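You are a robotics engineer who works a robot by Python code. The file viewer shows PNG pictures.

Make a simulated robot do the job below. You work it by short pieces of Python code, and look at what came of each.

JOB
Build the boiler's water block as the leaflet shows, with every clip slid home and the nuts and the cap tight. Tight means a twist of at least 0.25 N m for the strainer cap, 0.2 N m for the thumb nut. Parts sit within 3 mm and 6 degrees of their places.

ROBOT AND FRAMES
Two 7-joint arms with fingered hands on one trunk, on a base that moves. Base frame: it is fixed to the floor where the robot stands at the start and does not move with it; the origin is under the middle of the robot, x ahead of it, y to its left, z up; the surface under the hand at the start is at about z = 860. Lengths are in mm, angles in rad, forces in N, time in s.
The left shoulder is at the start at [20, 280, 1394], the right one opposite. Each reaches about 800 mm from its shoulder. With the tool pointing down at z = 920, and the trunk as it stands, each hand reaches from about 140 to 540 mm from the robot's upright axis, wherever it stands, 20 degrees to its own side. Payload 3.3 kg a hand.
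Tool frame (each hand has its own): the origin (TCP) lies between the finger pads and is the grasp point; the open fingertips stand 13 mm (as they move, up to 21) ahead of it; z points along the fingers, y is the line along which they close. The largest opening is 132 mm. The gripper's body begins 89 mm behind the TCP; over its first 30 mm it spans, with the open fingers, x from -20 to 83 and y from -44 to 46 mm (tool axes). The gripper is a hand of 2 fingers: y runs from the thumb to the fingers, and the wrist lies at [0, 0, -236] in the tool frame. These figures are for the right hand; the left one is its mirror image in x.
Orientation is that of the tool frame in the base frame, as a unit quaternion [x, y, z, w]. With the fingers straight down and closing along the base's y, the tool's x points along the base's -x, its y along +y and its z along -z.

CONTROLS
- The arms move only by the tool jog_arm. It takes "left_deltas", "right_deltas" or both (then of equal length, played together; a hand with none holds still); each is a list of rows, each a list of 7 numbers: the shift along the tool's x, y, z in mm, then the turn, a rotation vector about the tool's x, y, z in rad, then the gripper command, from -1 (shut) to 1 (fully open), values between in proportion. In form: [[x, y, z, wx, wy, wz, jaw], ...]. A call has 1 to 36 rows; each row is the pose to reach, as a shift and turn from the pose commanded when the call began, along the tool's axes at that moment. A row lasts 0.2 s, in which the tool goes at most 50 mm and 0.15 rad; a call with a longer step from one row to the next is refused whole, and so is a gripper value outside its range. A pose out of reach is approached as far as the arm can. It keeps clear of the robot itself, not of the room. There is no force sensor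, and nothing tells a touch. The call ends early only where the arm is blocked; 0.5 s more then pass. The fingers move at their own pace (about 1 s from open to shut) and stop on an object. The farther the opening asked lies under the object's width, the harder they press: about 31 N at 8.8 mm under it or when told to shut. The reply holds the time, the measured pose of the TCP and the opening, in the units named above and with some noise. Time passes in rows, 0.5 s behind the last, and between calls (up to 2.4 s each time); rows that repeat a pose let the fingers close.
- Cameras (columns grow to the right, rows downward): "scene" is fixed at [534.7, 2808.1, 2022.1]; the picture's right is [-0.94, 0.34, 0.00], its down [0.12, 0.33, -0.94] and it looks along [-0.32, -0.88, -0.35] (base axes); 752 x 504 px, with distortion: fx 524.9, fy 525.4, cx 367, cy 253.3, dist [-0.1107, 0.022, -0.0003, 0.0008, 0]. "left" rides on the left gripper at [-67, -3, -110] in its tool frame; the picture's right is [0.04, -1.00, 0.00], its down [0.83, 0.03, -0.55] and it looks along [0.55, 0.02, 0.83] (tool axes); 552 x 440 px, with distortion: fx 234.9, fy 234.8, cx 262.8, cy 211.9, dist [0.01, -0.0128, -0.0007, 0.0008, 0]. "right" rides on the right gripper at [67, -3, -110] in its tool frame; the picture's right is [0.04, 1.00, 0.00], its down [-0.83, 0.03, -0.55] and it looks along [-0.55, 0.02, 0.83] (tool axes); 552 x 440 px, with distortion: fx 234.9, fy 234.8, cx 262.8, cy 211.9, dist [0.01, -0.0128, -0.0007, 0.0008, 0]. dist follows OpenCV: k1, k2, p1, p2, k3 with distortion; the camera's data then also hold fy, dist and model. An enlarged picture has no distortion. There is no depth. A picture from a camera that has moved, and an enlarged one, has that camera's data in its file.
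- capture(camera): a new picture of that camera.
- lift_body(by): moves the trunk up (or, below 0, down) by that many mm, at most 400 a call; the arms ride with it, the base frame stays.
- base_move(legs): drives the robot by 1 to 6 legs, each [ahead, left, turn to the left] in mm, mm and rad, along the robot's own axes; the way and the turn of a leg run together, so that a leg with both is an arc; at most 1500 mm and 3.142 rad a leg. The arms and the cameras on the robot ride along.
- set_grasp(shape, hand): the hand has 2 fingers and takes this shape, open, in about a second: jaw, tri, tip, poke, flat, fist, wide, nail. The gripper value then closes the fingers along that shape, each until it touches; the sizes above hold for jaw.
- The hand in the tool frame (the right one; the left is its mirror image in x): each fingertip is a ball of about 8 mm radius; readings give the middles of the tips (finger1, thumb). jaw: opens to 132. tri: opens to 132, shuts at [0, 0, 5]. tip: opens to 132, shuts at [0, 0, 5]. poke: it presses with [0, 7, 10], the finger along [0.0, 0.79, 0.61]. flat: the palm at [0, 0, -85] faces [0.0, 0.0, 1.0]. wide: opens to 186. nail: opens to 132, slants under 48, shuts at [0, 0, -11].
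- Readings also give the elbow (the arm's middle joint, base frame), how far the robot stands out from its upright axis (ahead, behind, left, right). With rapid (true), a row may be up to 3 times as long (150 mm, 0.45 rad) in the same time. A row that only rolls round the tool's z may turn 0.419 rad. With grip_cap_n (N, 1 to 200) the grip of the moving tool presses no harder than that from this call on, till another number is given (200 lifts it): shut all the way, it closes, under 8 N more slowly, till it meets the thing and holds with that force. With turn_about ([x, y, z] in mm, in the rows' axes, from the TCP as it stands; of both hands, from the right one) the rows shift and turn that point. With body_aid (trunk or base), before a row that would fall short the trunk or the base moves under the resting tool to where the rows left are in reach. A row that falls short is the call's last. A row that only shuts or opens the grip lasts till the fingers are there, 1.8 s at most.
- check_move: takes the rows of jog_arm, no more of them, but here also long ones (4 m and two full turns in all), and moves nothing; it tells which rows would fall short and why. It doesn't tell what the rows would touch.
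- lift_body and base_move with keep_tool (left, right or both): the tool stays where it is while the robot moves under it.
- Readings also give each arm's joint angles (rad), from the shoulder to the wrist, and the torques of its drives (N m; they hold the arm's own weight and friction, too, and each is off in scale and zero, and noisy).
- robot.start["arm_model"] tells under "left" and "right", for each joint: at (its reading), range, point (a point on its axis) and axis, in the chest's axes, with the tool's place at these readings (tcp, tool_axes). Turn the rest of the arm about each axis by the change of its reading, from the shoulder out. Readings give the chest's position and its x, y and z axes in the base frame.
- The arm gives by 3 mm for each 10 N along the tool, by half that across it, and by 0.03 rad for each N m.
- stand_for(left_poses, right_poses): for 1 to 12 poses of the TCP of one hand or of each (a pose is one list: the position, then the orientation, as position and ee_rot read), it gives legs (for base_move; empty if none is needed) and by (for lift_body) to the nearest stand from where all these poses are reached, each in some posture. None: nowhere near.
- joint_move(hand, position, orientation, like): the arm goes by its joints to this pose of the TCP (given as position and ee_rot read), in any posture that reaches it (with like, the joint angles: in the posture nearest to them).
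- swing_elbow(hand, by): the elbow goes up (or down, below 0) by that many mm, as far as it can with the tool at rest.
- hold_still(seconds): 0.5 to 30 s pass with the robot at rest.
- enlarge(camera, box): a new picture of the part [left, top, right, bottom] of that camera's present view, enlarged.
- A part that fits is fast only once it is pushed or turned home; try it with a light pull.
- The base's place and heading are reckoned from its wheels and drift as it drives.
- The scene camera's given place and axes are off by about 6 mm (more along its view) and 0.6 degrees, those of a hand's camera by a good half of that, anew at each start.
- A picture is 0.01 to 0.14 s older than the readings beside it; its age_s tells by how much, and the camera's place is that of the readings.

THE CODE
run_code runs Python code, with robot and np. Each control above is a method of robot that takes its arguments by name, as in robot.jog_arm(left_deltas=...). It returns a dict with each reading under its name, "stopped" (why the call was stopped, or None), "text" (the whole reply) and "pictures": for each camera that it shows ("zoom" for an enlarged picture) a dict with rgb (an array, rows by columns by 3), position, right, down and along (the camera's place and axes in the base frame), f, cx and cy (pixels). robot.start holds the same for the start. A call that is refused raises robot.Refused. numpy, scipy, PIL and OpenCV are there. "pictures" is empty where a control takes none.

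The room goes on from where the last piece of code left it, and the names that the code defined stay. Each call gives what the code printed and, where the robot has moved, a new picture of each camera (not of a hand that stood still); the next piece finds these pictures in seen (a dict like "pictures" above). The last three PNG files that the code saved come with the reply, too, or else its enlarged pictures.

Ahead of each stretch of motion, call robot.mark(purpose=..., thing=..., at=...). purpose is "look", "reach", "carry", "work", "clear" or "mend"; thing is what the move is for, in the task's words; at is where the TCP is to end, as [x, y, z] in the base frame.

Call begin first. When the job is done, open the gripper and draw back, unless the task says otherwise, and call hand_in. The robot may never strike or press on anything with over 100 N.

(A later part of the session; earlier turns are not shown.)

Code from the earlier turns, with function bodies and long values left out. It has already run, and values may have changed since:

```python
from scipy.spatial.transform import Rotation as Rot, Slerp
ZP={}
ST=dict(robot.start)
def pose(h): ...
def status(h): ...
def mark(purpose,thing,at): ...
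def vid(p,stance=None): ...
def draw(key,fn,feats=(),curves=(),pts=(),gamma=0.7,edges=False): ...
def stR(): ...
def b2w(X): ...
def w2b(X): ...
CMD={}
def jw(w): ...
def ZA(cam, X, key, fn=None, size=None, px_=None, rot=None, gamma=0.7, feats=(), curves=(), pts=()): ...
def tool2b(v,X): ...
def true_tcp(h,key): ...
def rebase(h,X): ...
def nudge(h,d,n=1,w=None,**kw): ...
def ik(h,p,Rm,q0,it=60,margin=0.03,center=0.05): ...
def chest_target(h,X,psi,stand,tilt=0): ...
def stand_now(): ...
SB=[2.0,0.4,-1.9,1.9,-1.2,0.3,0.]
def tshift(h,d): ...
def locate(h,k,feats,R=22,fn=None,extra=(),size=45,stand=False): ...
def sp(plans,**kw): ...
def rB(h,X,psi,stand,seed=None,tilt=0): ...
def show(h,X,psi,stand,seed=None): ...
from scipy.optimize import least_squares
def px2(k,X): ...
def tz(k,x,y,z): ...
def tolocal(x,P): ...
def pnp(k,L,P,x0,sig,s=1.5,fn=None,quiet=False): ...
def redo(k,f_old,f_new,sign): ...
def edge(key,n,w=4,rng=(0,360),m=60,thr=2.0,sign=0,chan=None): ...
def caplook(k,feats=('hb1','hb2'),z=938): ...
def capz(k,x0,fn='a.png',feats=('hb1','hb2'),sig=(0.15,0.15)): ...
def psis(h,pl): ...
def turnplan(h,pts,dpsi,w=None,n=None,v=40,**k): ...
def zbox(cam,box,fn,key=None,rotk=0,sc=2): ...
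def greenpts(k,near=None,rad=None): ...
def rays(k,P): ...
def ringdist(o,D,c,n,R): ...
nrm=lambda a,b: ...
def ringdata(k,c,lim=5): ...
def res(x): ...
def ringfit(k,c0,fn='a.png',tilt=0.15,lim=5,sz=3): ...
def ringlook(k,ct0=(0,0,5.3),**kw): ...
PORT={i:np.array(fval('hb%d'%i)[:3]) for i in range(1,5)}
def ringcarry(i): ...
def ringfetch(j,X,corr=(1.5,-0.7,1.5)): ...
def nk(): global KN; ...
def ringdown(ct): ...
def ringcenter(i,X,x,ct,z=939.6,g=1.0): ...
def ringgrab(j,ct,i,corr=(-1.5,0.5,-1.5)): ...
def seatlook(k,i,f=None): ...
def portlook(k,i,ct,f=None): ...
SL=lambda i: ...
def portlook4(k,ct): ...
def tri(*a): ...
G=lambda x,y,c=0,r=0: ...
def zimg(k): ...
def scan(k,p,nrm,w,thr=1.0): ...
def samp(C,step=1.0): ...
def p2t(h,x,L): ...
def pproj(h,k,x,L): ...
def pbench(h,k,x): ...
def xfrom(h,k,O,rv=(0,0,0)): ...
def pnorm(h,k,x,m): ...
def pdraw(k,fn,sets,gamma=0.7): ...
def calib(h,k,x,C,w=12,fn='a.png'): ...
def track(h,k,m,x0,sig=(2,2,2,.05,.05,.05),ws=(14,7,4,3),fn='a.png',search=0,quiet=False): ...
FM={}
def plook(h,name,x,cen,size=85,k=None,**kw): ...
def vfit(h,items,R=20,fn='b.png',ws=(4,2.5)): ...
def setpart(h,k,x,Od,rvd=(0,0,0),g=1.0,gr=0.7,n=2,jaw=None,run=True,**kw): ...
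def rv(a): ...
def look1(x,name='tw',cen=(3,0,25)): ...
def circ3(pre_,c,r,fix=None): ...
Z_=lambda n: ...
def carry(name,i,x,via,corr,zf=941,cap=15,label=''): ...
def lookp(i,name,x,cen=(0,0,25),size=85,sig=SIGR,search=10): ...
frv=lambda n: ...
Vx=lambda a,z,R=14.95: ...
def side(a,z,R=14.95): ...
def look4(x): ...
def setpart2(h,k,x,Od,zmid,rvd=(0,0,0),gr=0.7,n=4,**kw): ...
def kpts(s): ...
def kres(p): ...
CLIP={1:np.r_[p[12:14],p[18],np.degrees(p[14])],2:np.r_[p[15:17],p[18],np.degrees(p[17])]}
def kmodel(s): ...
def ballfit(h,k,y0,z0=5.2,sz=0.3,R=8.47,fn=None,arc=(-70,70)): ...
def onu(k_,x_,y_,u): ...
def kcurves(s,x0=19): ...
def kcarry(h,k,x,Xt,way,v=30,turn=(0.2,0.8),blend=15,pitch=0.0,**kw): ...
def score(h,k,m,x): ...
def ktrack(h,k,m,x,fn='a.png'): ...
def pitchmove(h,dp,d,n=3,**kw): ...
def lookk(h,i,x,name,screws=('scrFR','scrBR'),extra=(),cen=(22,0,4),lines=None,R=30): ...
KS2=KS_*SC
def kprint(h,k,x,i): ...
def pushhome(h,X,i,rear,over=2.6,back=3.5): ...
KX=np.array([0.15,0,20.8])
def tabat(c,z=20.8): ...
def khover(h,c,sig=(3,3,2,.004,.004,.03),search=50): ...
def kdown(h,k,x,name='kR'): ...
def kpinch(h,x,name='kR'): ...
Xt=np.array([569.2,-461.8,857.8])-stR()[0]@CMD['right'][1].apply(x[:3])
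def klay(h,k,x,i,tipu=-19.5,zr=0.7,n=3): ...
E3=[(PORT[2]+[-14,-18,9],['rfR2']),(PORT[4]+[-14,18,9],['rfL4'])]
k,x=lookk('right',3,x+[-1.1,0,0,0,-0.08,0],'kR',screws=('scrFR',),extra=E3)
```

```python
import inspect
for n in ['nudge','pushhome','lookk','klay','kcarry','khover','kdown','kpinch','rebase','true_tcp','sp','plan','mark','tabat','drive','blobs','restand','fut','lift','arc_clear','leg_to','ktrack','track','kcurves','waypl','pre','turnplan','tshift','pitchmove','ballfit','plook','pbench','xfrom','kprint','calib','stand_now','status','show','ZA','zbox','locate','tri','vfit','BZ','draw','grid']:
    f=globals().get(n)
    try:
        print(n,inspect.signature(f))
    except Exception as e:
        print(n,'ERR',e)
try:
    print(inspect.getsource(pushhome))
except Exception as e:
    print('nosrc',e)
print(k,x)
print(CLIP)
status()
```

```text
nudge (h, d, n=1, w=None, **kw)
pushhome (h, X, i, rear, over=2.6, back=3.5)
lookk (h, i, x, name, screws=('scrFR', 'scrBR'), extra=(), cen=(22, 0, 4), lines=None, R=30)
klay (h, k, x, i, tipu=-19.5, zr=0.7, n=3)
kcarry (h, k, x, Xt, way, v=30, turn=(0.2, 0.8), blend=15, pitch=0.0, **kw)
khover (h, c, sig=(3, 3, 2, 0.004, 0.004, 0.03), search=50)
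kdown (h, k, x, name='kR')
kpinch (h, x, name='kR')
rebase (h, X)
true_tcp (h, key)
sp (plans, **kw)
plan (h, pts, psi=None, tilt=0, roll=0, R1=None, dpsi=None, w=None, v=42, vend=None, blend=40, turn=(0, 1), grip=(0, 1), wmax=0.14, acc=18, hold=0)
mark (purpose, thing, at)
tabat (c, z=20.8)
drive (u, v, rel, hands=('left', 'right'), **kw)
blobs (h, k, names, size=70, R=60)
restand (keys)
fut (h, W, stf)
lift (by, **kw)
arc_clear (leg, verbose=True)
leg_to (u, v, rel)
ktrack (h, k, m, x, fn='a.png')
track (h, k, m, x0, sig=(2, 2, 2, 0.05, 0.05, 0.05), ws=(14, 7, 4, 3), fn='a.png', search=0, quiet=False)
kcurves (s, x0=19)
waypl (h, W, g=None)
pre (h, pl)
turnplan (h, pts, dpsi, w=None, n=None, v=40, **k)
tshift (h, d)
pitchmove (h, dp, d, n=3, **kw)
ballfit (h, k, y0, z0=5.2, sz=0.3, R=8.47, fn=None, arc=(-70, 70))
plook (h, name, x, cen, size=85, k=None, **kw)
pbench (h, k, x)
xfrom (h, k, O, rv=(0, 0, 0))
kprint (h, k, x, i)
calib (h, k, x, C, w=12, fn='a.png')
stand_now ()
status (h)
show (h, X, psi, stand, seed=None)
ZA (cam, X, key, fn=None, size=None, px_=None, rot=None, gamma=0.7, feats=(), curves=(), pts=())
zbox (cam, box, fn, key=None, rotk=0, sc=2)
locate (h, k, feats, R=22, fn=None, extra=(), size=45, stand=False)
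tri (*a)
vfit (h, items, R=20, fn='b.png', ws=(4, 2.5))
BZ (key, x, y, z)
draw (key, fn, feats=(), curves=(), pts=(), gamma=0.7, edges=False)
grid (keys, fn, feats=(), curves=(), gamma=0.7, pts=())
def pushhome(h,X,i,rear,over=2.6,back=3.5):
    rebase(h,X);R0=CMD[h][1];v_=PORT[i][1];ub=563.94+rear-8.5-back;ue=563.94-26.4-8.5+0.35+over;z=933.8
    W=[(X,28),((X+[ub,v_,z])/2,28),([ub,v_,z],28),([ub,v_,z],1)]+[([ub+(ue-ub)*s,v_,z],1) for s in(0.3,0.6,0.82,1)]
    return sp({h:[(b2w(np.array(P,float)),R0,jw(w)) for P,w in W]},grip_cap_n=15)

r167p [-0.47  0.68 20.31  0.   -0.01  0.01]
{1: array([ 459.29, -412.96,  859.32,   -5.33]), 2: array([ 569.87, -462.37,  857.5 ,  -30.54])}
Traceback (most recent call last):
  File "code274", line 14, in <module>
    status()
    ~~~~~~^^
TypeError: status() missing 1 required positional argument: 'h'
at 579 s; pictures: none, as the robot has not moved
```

```python
h='right';X=true_tcp(h,k);print(X);rebase(h,X);R0=CMD[h][1]
mark('work','clip of port 3 (air vent)',X+[28,1,-3])
pl=[(b2w(X+d),R0,-1) for d in np.array([[1.5,1.05,0.3],[4.5,1.05,0.3],[8.5,1.05,0.3],[12,1.05,0.3]])]
r=sp({h:pl},grip_cap_n=15);print(r['stopped']);status(h)
k,x=lookk('right',3,x,'kR',screws=('scrFR',),extra=E3)
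```

```text
right true tcp [ 502.1  -235.84  937.35]  -cmd [-0.22 -0.9  -0.74]  reading-true [-0.58 -0.35 -0.14] rot-cmd mrad [-3.28  4.07 -8.22]
[ 502.1  -235.84  937.35]
right uvz [ 513.41 -235.6   938.12] psi 180.68 lean(mrad) [-1.16  7.92] w 16.9 tips [[0.0, 15.6, 4.4], [-0.4, -15.2, 4.4]]
   q [1.58, 0.075, -2.014, 2.026, -1.159, -0.19, 1.904] tau [11.33, 0.87, 3.42, 0.71, -0.04, 0.02, -0.04] elbow [ 570. -412. 1326.] chest z 1337.4 t 580.5
   meas-cmd [-0.69 -0.8   0.47] rot mrad [-0.46  5.8  -6.09] rows 4
None
right uvz [ 513.41 -235.6   938.12] psi 180.68 lean(mrad) [-1.16  7.92] w 16.9 tips [[0.0, 15.6, 4.4], [-0.4, -15.2, 4.4]]
   q [1.58, 0.075, -2.014, 2.026, -1.159, -0.19, 1.904] tau [11.33, 0.87, 3.42, 0.71, -0.04, 0.02, -0.04] elbow [ 570. -412. 1326.] chest z 1337.4 t 580.5
obs 6 median rms 1.2 worst [('r168_scrFR', 'scrFR', 2.6), ('r168s', 'roL3', 0.8), ('r168s', 'roR3', 0.8), ('r168s', 'rfL3', 0.8), ('r168e0', 'rfR2', 0.6)]
v192 [ 0.13 -0.68 -1.41] mrad [ 2.76 -1.43  2.21] +- [0.19 0.07 0.18 1.48 1.91 1.15]
roV 21.835718016773416
right true tcp [ 512.89 -234.75  937.63]  -cmd [-1.21  0.04 -0.01]  reading-true [ 0.52 -0.84  0.48] rot-cmd mrad [ 1.79  5.51 -9.71]
tool [-0.5   0.82 20.23] [ 0.56 -0.57  0.65] sd [0.14 0.13 0.21] [0.52 0.1  0.27] med 0.8 inl 0.75 | bench [ 513.37 -233.7   917.41] [ 0.08 -0.55 -0.18]
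clip rear [-50.57   0.16   0.31] tips [-8.77  0.03  0.71] at shelf edge 0.45 roll,pitch,yaw [ 0.08 -0.55 -0.18]
at 581 s; pictures: scene, right, b.png, a.png
```

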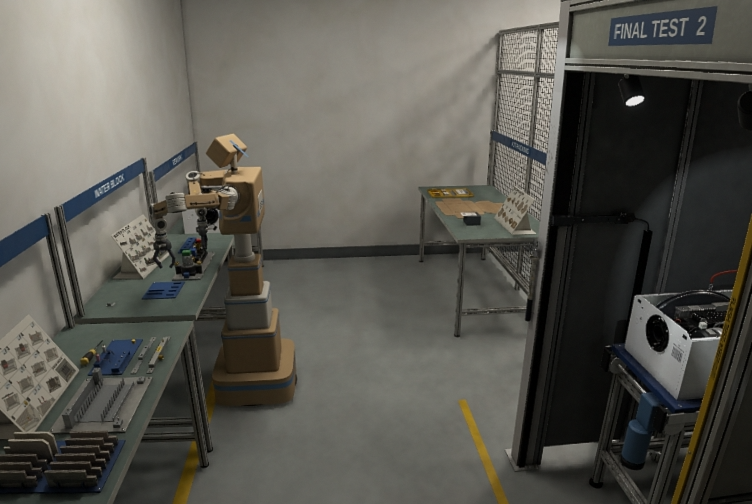

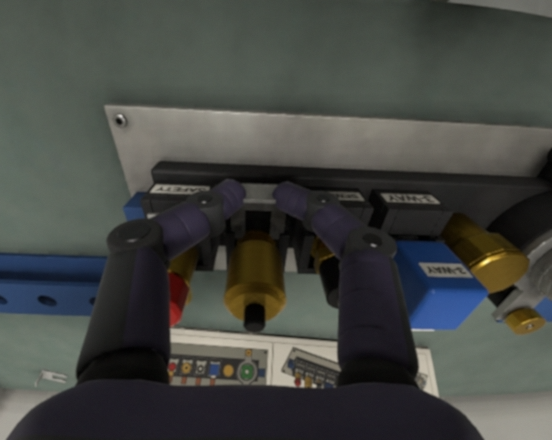

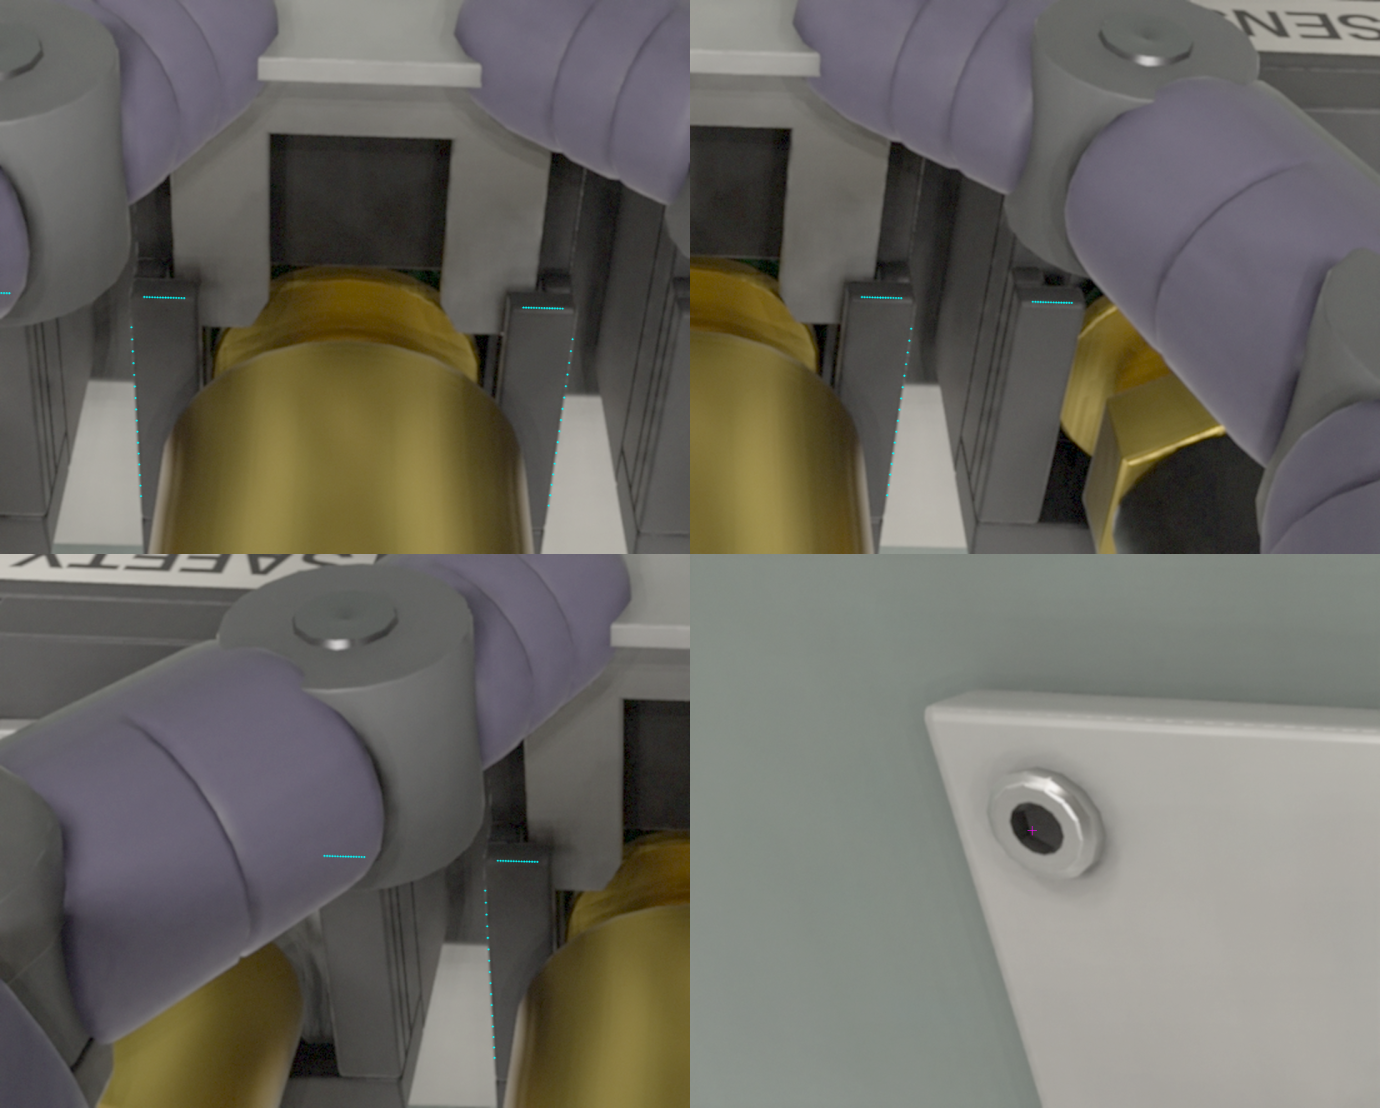

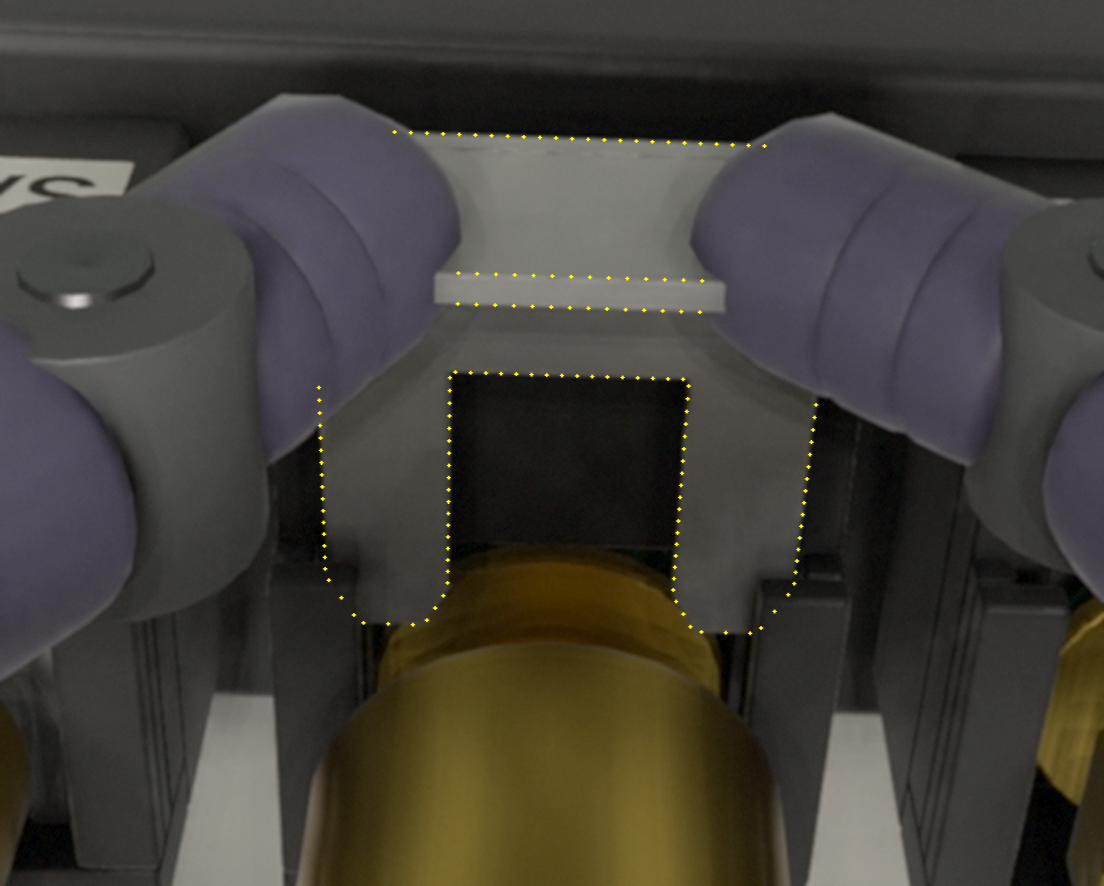

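```python
r=nudge(h,[15,0,0],n=4,grip_cap_n=15);print(r['stopped'])
k,x=lookk('right',3,x,'kRs',screws=('scrFR',),extra=E3[:1],cen=(14,0,4))
```

```text
right uvz [ 527.87 -235.2   937.42] psi 180.68 lean(mrad) [-1.16  7.92] w 16.9 tips [[0.0, 15.6, 4.4], [-0.4, -15.2, 4.4]]
   q [1.585, 0.087, -2.012, 1.97, -1.15, -0.164, 1.841] tau [11.77, 0.58, 3.45, 0.28, -0.03, 0.03, -0.07] elbow [ 571. -416. 1326.] chest z 1337.4 t 581.6
   meas-cmd [-1.24 -0.41 -0.22] rot mrad [-0.46  5.8  -6.09] rows 4
None
obs 4 median rms 0.84 worst [('r169s', 'rfL3', 0.8), ('r169s', 'roL3', 0.4), ('r169_scrFR', 'scrFR', 0.3), ('r169s', 'roR3', 0.1)]
v193 [ 1.21 -0.94 -1.06] mrad [-0.88 -0.82  4.3 ] +- [0.18 0.06 0.19 1.6  1.93 1.12]
roV 21.720580132646834
right true tcp [ 527.87 -234.31  937.13]  -cmd [-1.23  0.48 -0.52]  reading-true [-0.01 -0.89  0.29] rot-cmd mrad [-0.55  6.04 -7.5 ]
tool [-0.13  0.72 19.91] [0.85 0.19 0.79] sd [0.2  0.37 0.35] [1.86 0.11 1.06] med 0.36 inl 0.94 | bench [ 527.98 -233.41  917.23] [-0.34  0.24 -0.18]
clip rear [-35.96   0.45   0.13] tips [ 5.83  0.32 -0.05] at shelf edge 0.13 roll,pitch,yaw [-0.34  0.24 -0.18]
at 582 s; pictures: scene, right, b.png, a.png
```

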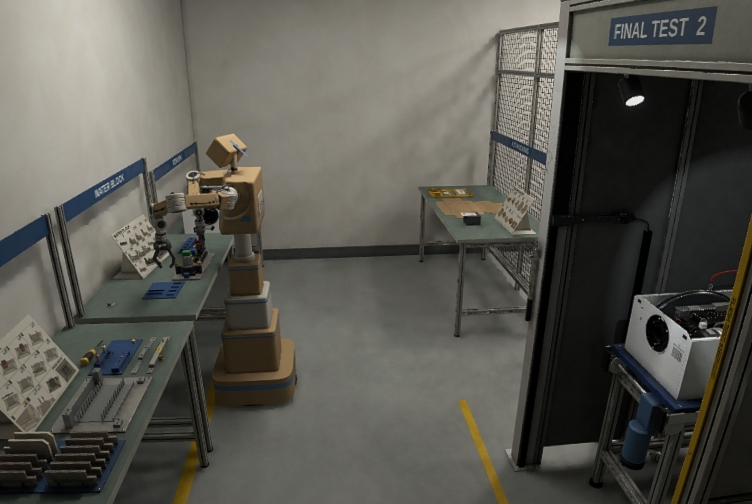

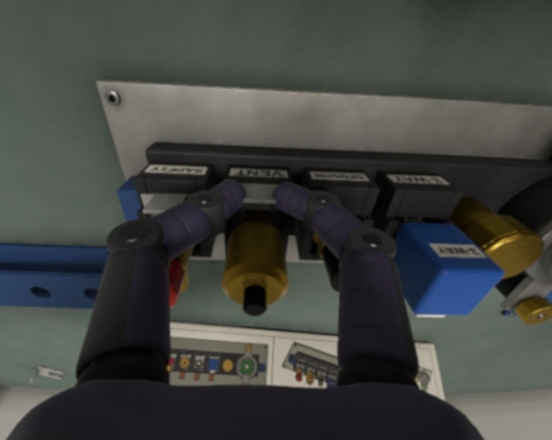

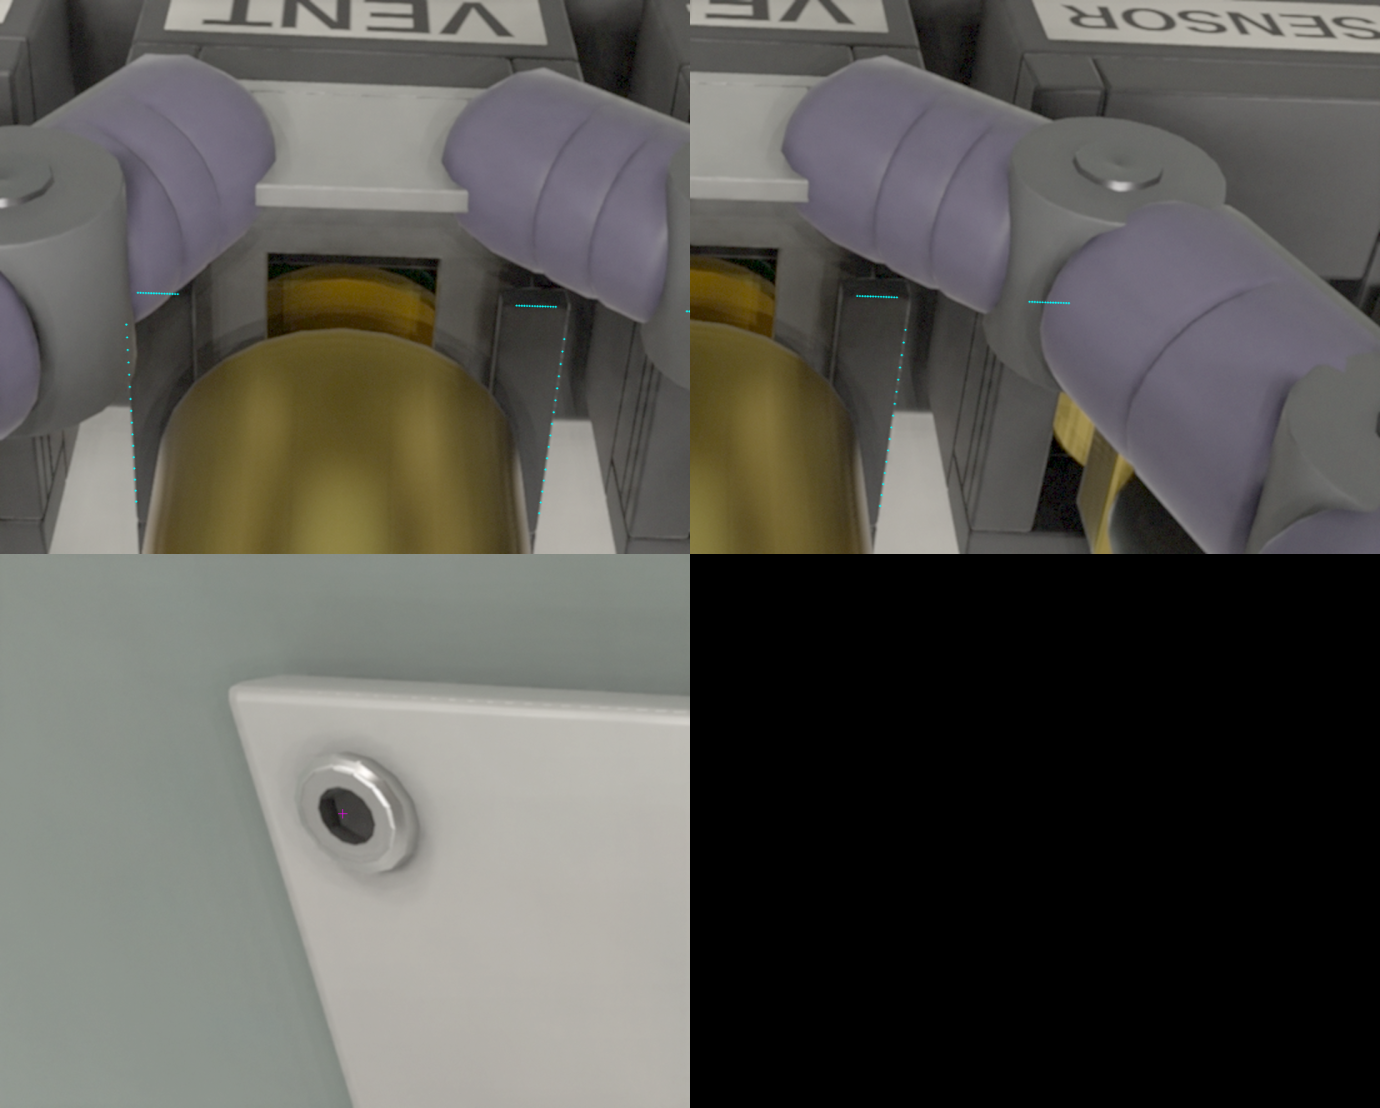

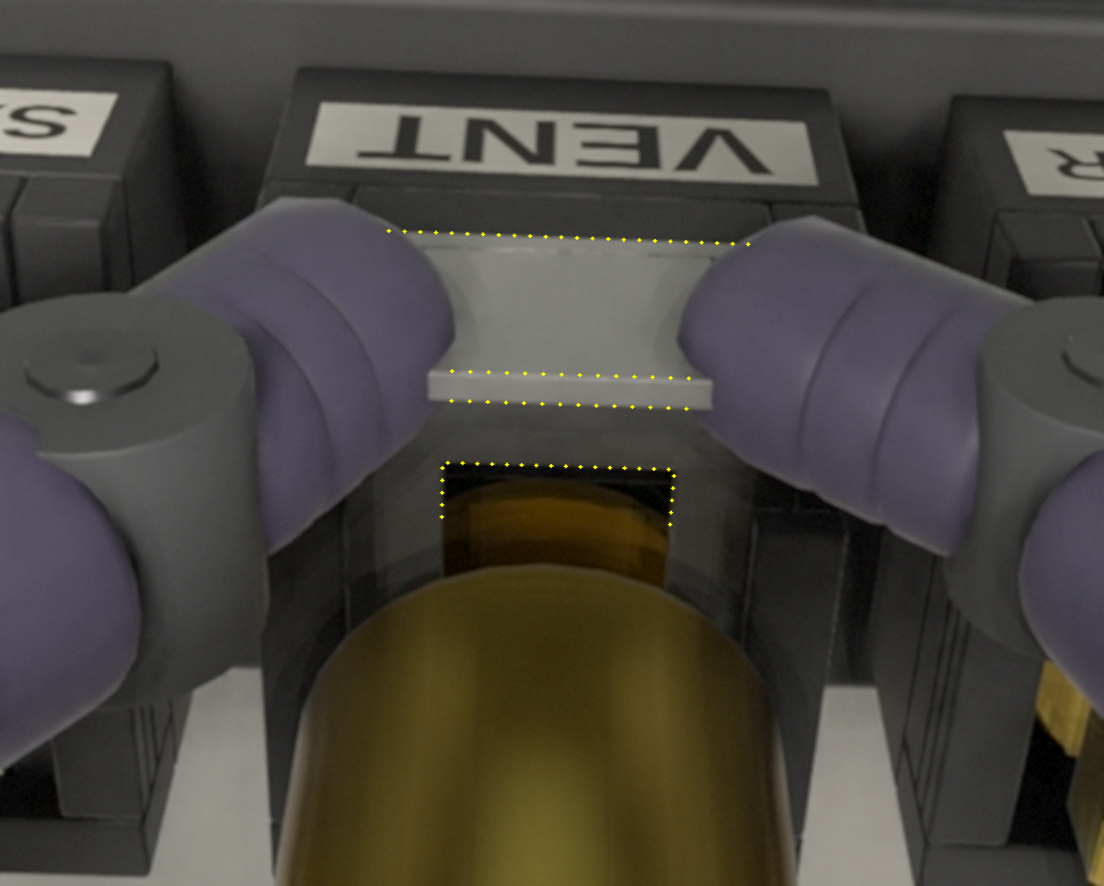

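```python
X=true_tcp(h,k);mark('work','clip of port 3 (air vent): push home',[530,PORT[3][1],933.8])
r=pushhome(h,X,3,-35.96);print(r['stopped'])
kk='r%d'%nk()
X=locate(h,kk,['scrFR'],R=30)
ZA(h,PORT[3]+[-20,0,12],kk+'s',size=80,rot=False);draw(kk+'s','a.png',feats=['rfL3','rfR3','roL3','roR3'],gamma=0.5)
```

```text
right true tcp [ 527.87 -234.31  937.13]  -cmd [-1.23  0.48 -0.52]  reading-true [-0.01 -0.89  0.29] rot-cmd mrad [-0.55  6.04 -7.5 ]
right uvz [ 529.46 -233.5   935.33] psi 180.69 lean(mrad) [-3.43  9.61] w 0.0 tips [[-0.3, 5.3, 5.4], [-0.8, -6.0, 3.9]]
   q [1.574, 0.089, -2.012, 1.951, -1.147, -0.162, 1.822] tau [13.22, 1.52, 3.44, -1.31, -0.7, -1.16, -0.02] elbow [ 567. -413. 1324.] chest z 1336.8 t 585.7
   meas-cmd [-2.53  0.36  1.53] rot mrad [ 1.22  8.08 -6.07] rows 8
None
obs 1 median rms 0.13 worst [('r170_scrFR', 'scrFR', 0.1)]
v194 [ 1.32 -0.97  0.58] mrad [-0.56 -0.24  0.9 ] +- [0.22 0.51 0.78 1.95 1.97 1.95]
right true tcp [ 530.16 -233.06  935.03]  -cmd [-1.83  0.8   1.23]  reading-true [-0.71 -0.43  0.29] rot-cmd mrad [ -0.51   7.27 -11.22]
at 586 s; pictures: scene, right, a.png
```

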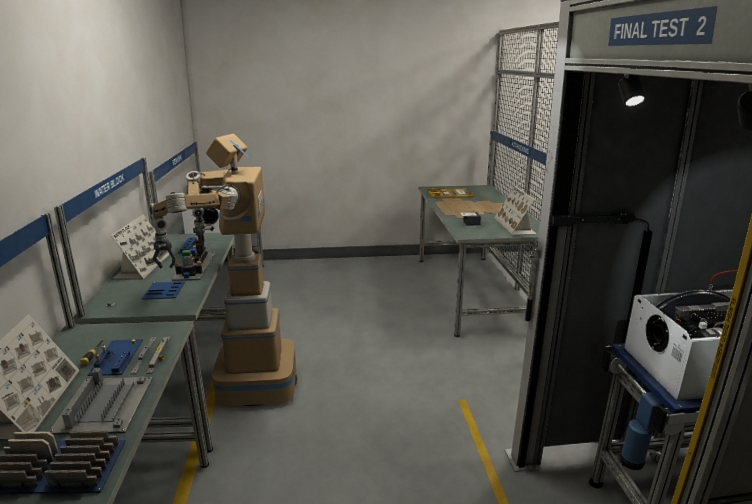

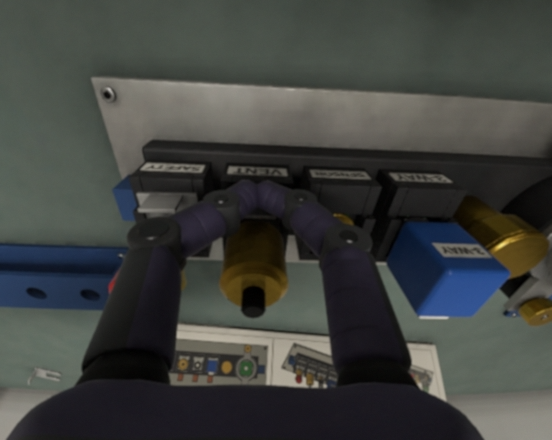

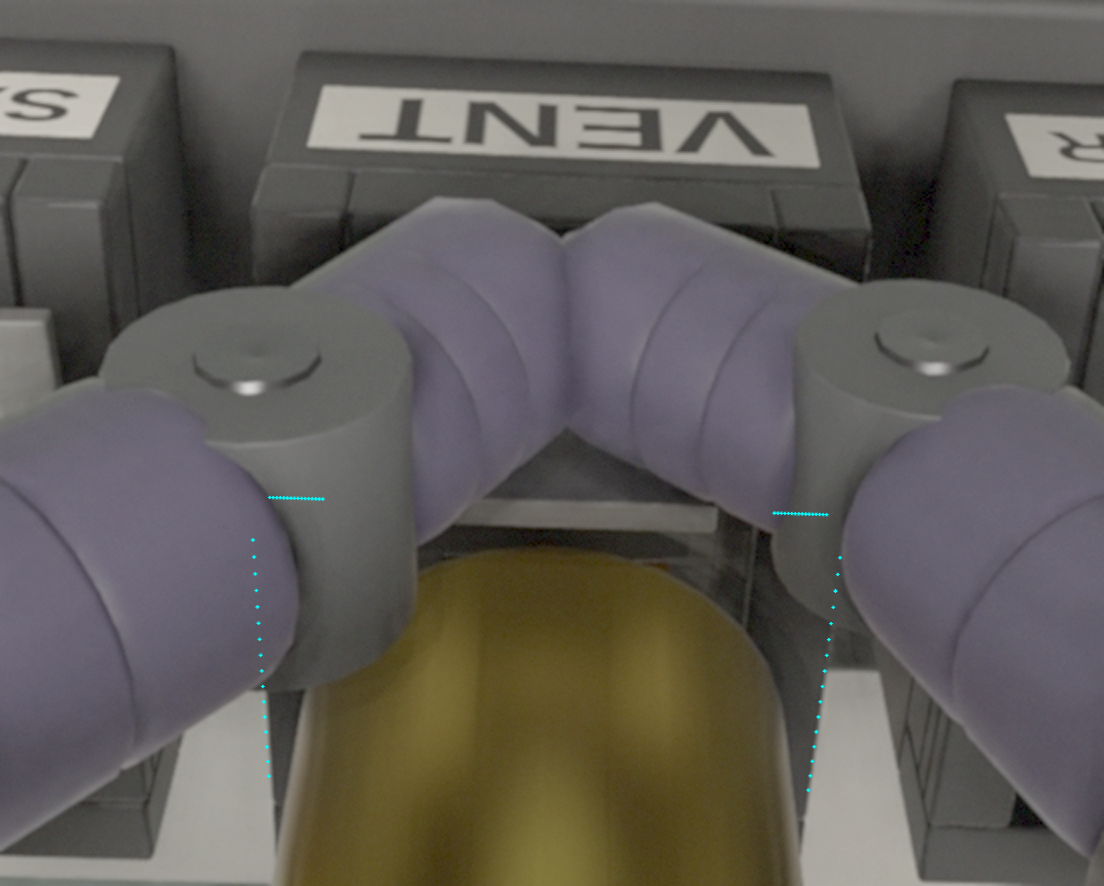

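```python
ZA('right',[943,-580,860],'r170k4',size=110,rot=False)
draw('r170k4','a.png',gamma=0.7)
print([kk for kk in ZP if 'k4' in kk or 'k3' in kk])
status('left')
ZA('left',[885,365,860],'l170k3',size=110,rot=False)
draw('l170k3','b.png',gamma=0.7)
```

```text
['l94k3', 'r95k4', 'l118k3', 'r170k4']
left uvz [ 621.03  224.83 1007.66] psi 90.38 lean(mrad) [-9.19 -5.6 ] w 36.6 tips [[0.1, 26.1, 5.0], [-0.3, -27.1, 5.3]]
   q [1.859, 0.866, -2.101, 1.854, -1.223, 0.099, -0.614] tau [10.86, -2.42, 4.92, -0.37, -0.03, 0.03, -0.01] elbow [ 478.  353. 1385.] chest z 1336.8 t 585.7
at 586 s; pictures: a.png, b.png
```

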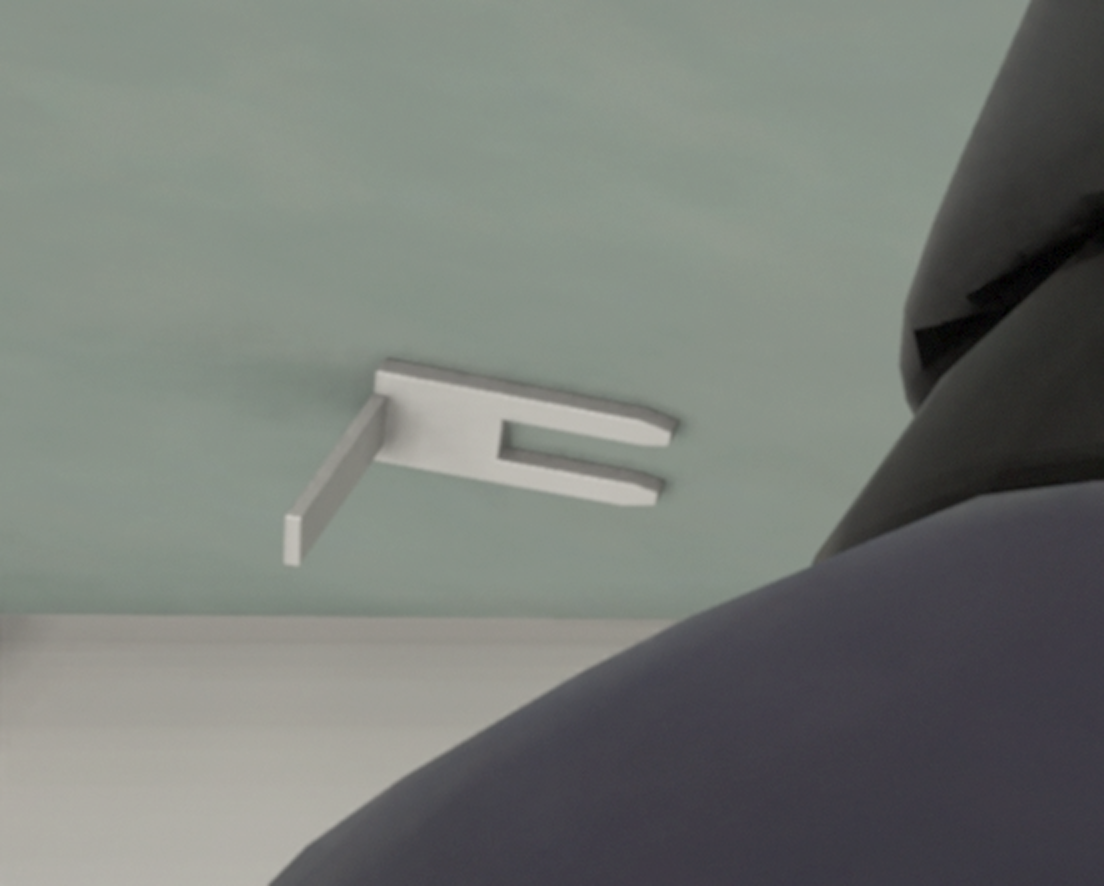

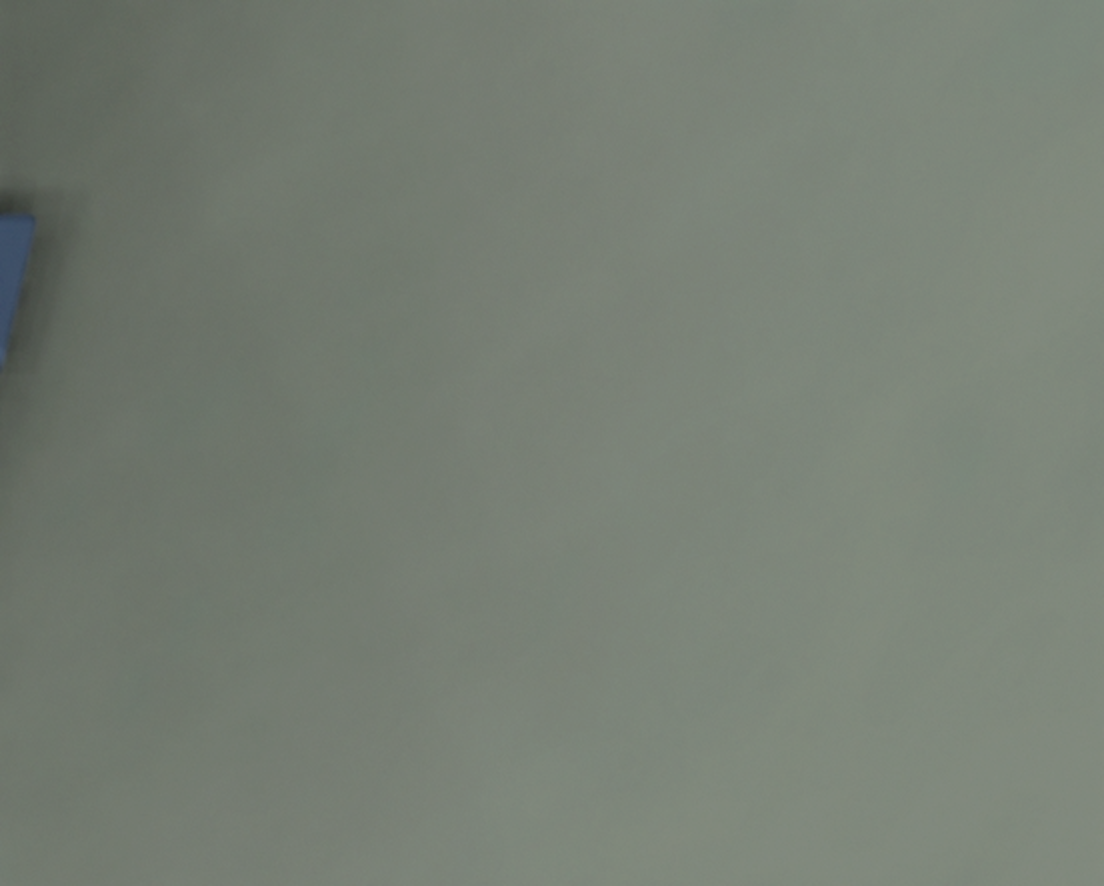

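```python
KP=kpts(KS2)
def kfit(obs,c0,sz=0.5):
    def f(c):
        out=[]
        for key,D in obs.items():
            for n,q in D.items():
                out+=list((px2(key,np.atleast_2d(c[:3]+rv([0,0,np.radians(c[3])])@KP[n]))[0]-q)/2)
        return np.r_[out,(c[2]-857.3)/sz]
    R_=least_squares(f,np.array(c0,float));print(R_.x.round(2),'rms px',2*np.sqrt(np.mean(R_.fun[:-1]**2)),'sd',np.sqrt(np.diag(np.linalg.inv(R_.jac.T@R_.jac))).round(2));return R_.x
O4={'r170k4':dict(rA=(377,371),toA=(669,431),tiA=(667,445),tiB=(657,491),toB=(654,505),sA=(503,420),sB=(498,457),TA=(286,517),FA=(300,517),TB=(285,563),FB=(299,564))}
print(px2('r170k4',np.array([[943,-594,857.3]])))
c4=kfit(O4,[943,-594,857.3,90])
draw('r95k4','a.png');draw('l94k3','b.png');draw('l118k3','c.png')
```

```text
[[498.65 402.27]]
[ 946.62 -614.83  856.22   62.52] rms px 1.5395423513009379 sd [1.1  0.81 0.39 0.36]
at 586 s; pictures: a.png, b.png, c.png
```

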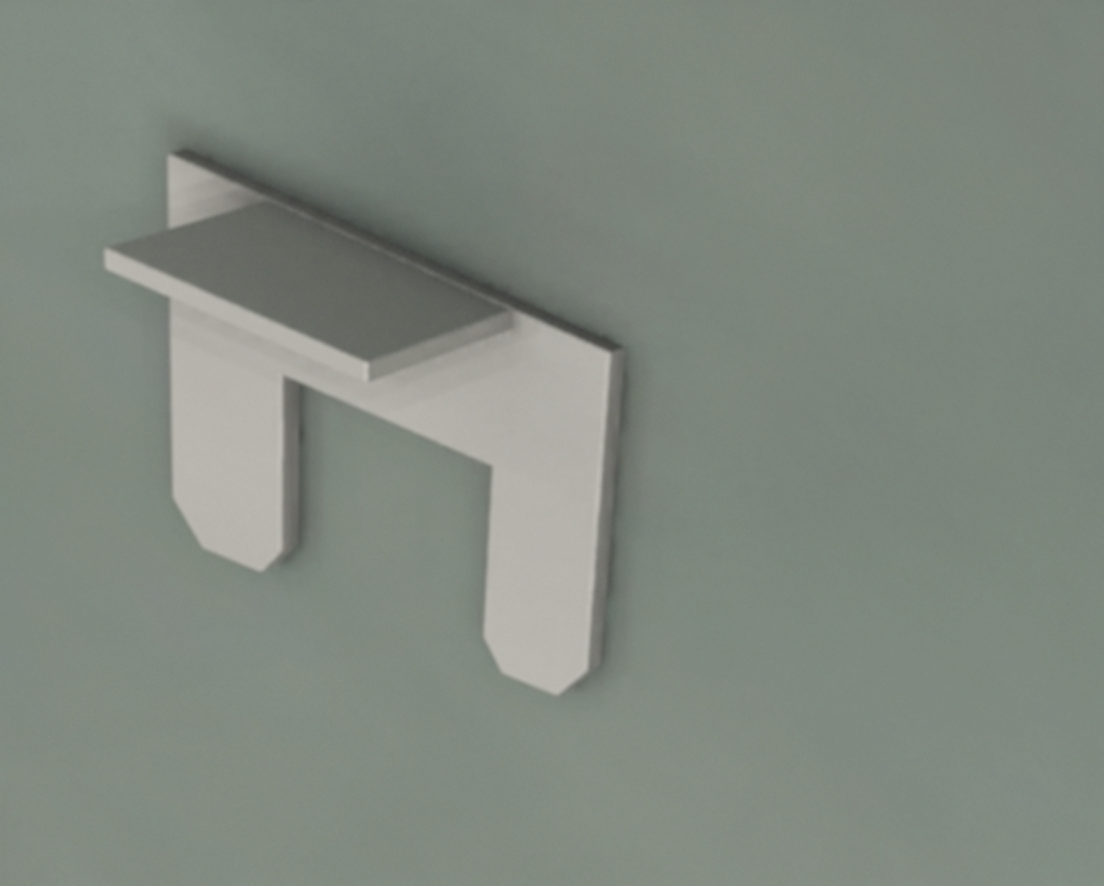

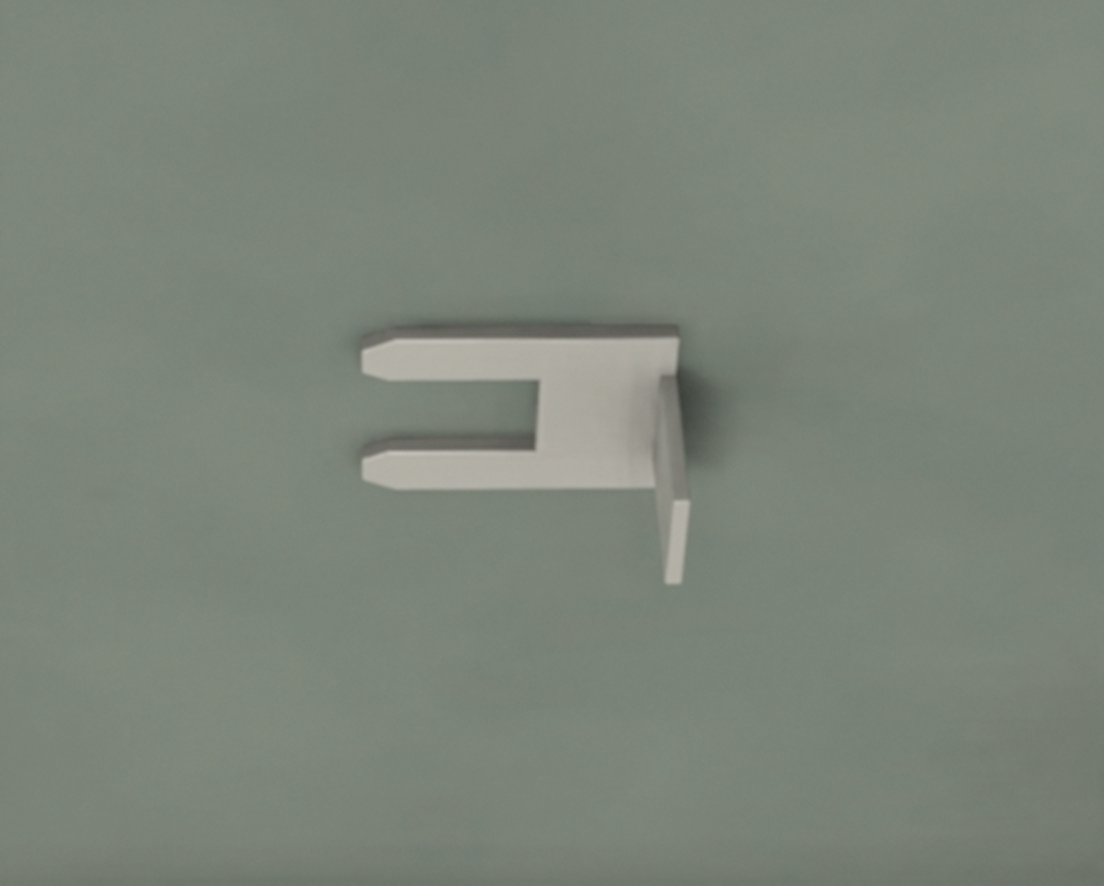

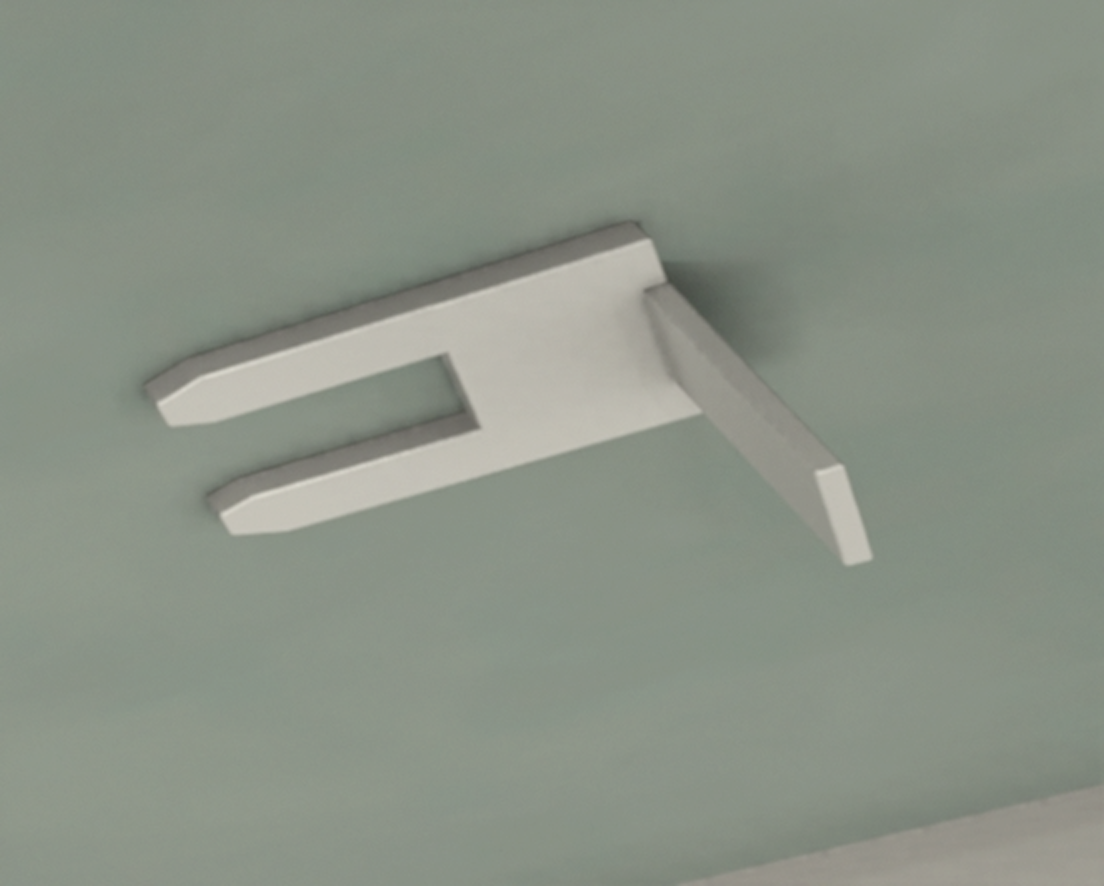

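```python
O4['r95k4']=dict(rB=(168,155),rA=(612,351),sB=(283,376),sA=(492,466),oB=(173,497),toB=(202,547),tiB=(260,571),iB=(282,550),iA=(484,636),tiA=(501,672),toA=(556,695),oA=(589,668),TB=(105,249),FB=(105,267),TA=(369,362),FA=(368,380))
kfit({'r95k4':O4['r95k4']},c4);CLIP[4]=kfit(O4,c4)
O3={'l94k3':dict(rB=(678,338),sB=(540,380),sA=(536,450),toB=(362,350),tiB=(362,372),tiA=(362,458),toA=(362,479),FB=(674,501),TB=(689,501),FA=(666,583),TA=(681,583)),
'l118k3':dict(rB=(650,239),sB=(442,353),sA=(481,428),toB=(157,403),tiB=(170,426),tiA=(220,513),toA=(233,534),FB=(816,471),TB=(841,464),FA=(848,565),TA=(872,559))}
for kk in O3: kfit({kk:O3[kk]},[885,375,857.3,-90])
CLIP[3]=kfit(O3,[885,375,857.3,-90])
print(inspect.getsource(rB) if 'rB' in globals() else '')
print(stand_now())
```

```text
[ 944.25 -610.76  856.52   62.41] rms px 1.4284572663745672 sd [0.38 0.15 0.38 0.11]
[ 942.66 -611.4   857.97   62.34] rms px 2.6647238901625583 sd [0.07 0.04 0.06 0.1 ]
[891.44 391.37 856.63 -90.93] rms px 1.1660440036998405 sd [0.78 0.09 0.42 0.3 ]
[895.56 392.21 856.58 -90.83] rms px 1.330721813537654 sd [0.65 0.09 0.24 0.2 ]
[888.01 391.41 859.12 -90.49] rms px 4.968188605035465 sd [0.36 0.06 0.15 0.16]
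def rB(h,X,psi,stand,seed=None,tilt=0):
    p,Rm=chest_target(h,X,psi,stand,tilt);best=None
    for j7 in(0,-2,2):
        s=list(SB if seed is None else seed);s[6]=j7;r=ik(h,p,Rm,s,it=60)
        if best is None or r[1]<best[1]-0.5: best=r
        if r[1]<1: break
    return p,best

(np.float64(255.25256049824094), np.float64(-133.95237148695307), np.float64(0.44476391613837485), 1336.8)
at 586 s; pictures: none, as the robot has not moved
```

```python
CLIP[4]=np.array([944.5,-611.5,857.0,62.4]);CLIP[3]=np.array([893.0,391.8,857.0,-90.9])
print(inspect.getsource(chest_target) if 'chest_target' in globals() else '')
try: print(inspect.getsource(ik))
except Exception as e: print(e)
print(SB, ST['chest position'], ST['chest x'] if 'chest x' in ST else [k_ for k_ in ST])
for st in [(275,-300,40,1270),(275,-330,40,1270),(275,-300,45,1270),(275,-330,45,1250),(275,-360,40,1250),(275,-300,50,1250)]:
    print(st)
    for X,ps in [((944.5,-611.5,878),242.4),((944.5,-611.5,930),242.4),((700,-430,960),220),((472,-196,950),180),((500,-180,938),180),((532,-180,934),180)]:
        print('   ',X,show('right',X,ps,st))
```

```text
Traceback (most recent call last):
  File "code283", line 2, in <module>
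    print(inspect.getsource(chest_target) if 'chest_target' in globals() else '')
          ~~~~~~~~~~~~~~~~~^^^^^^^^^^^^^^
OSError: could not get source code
at 586 s; pictures: none, as the robot has not moved
```

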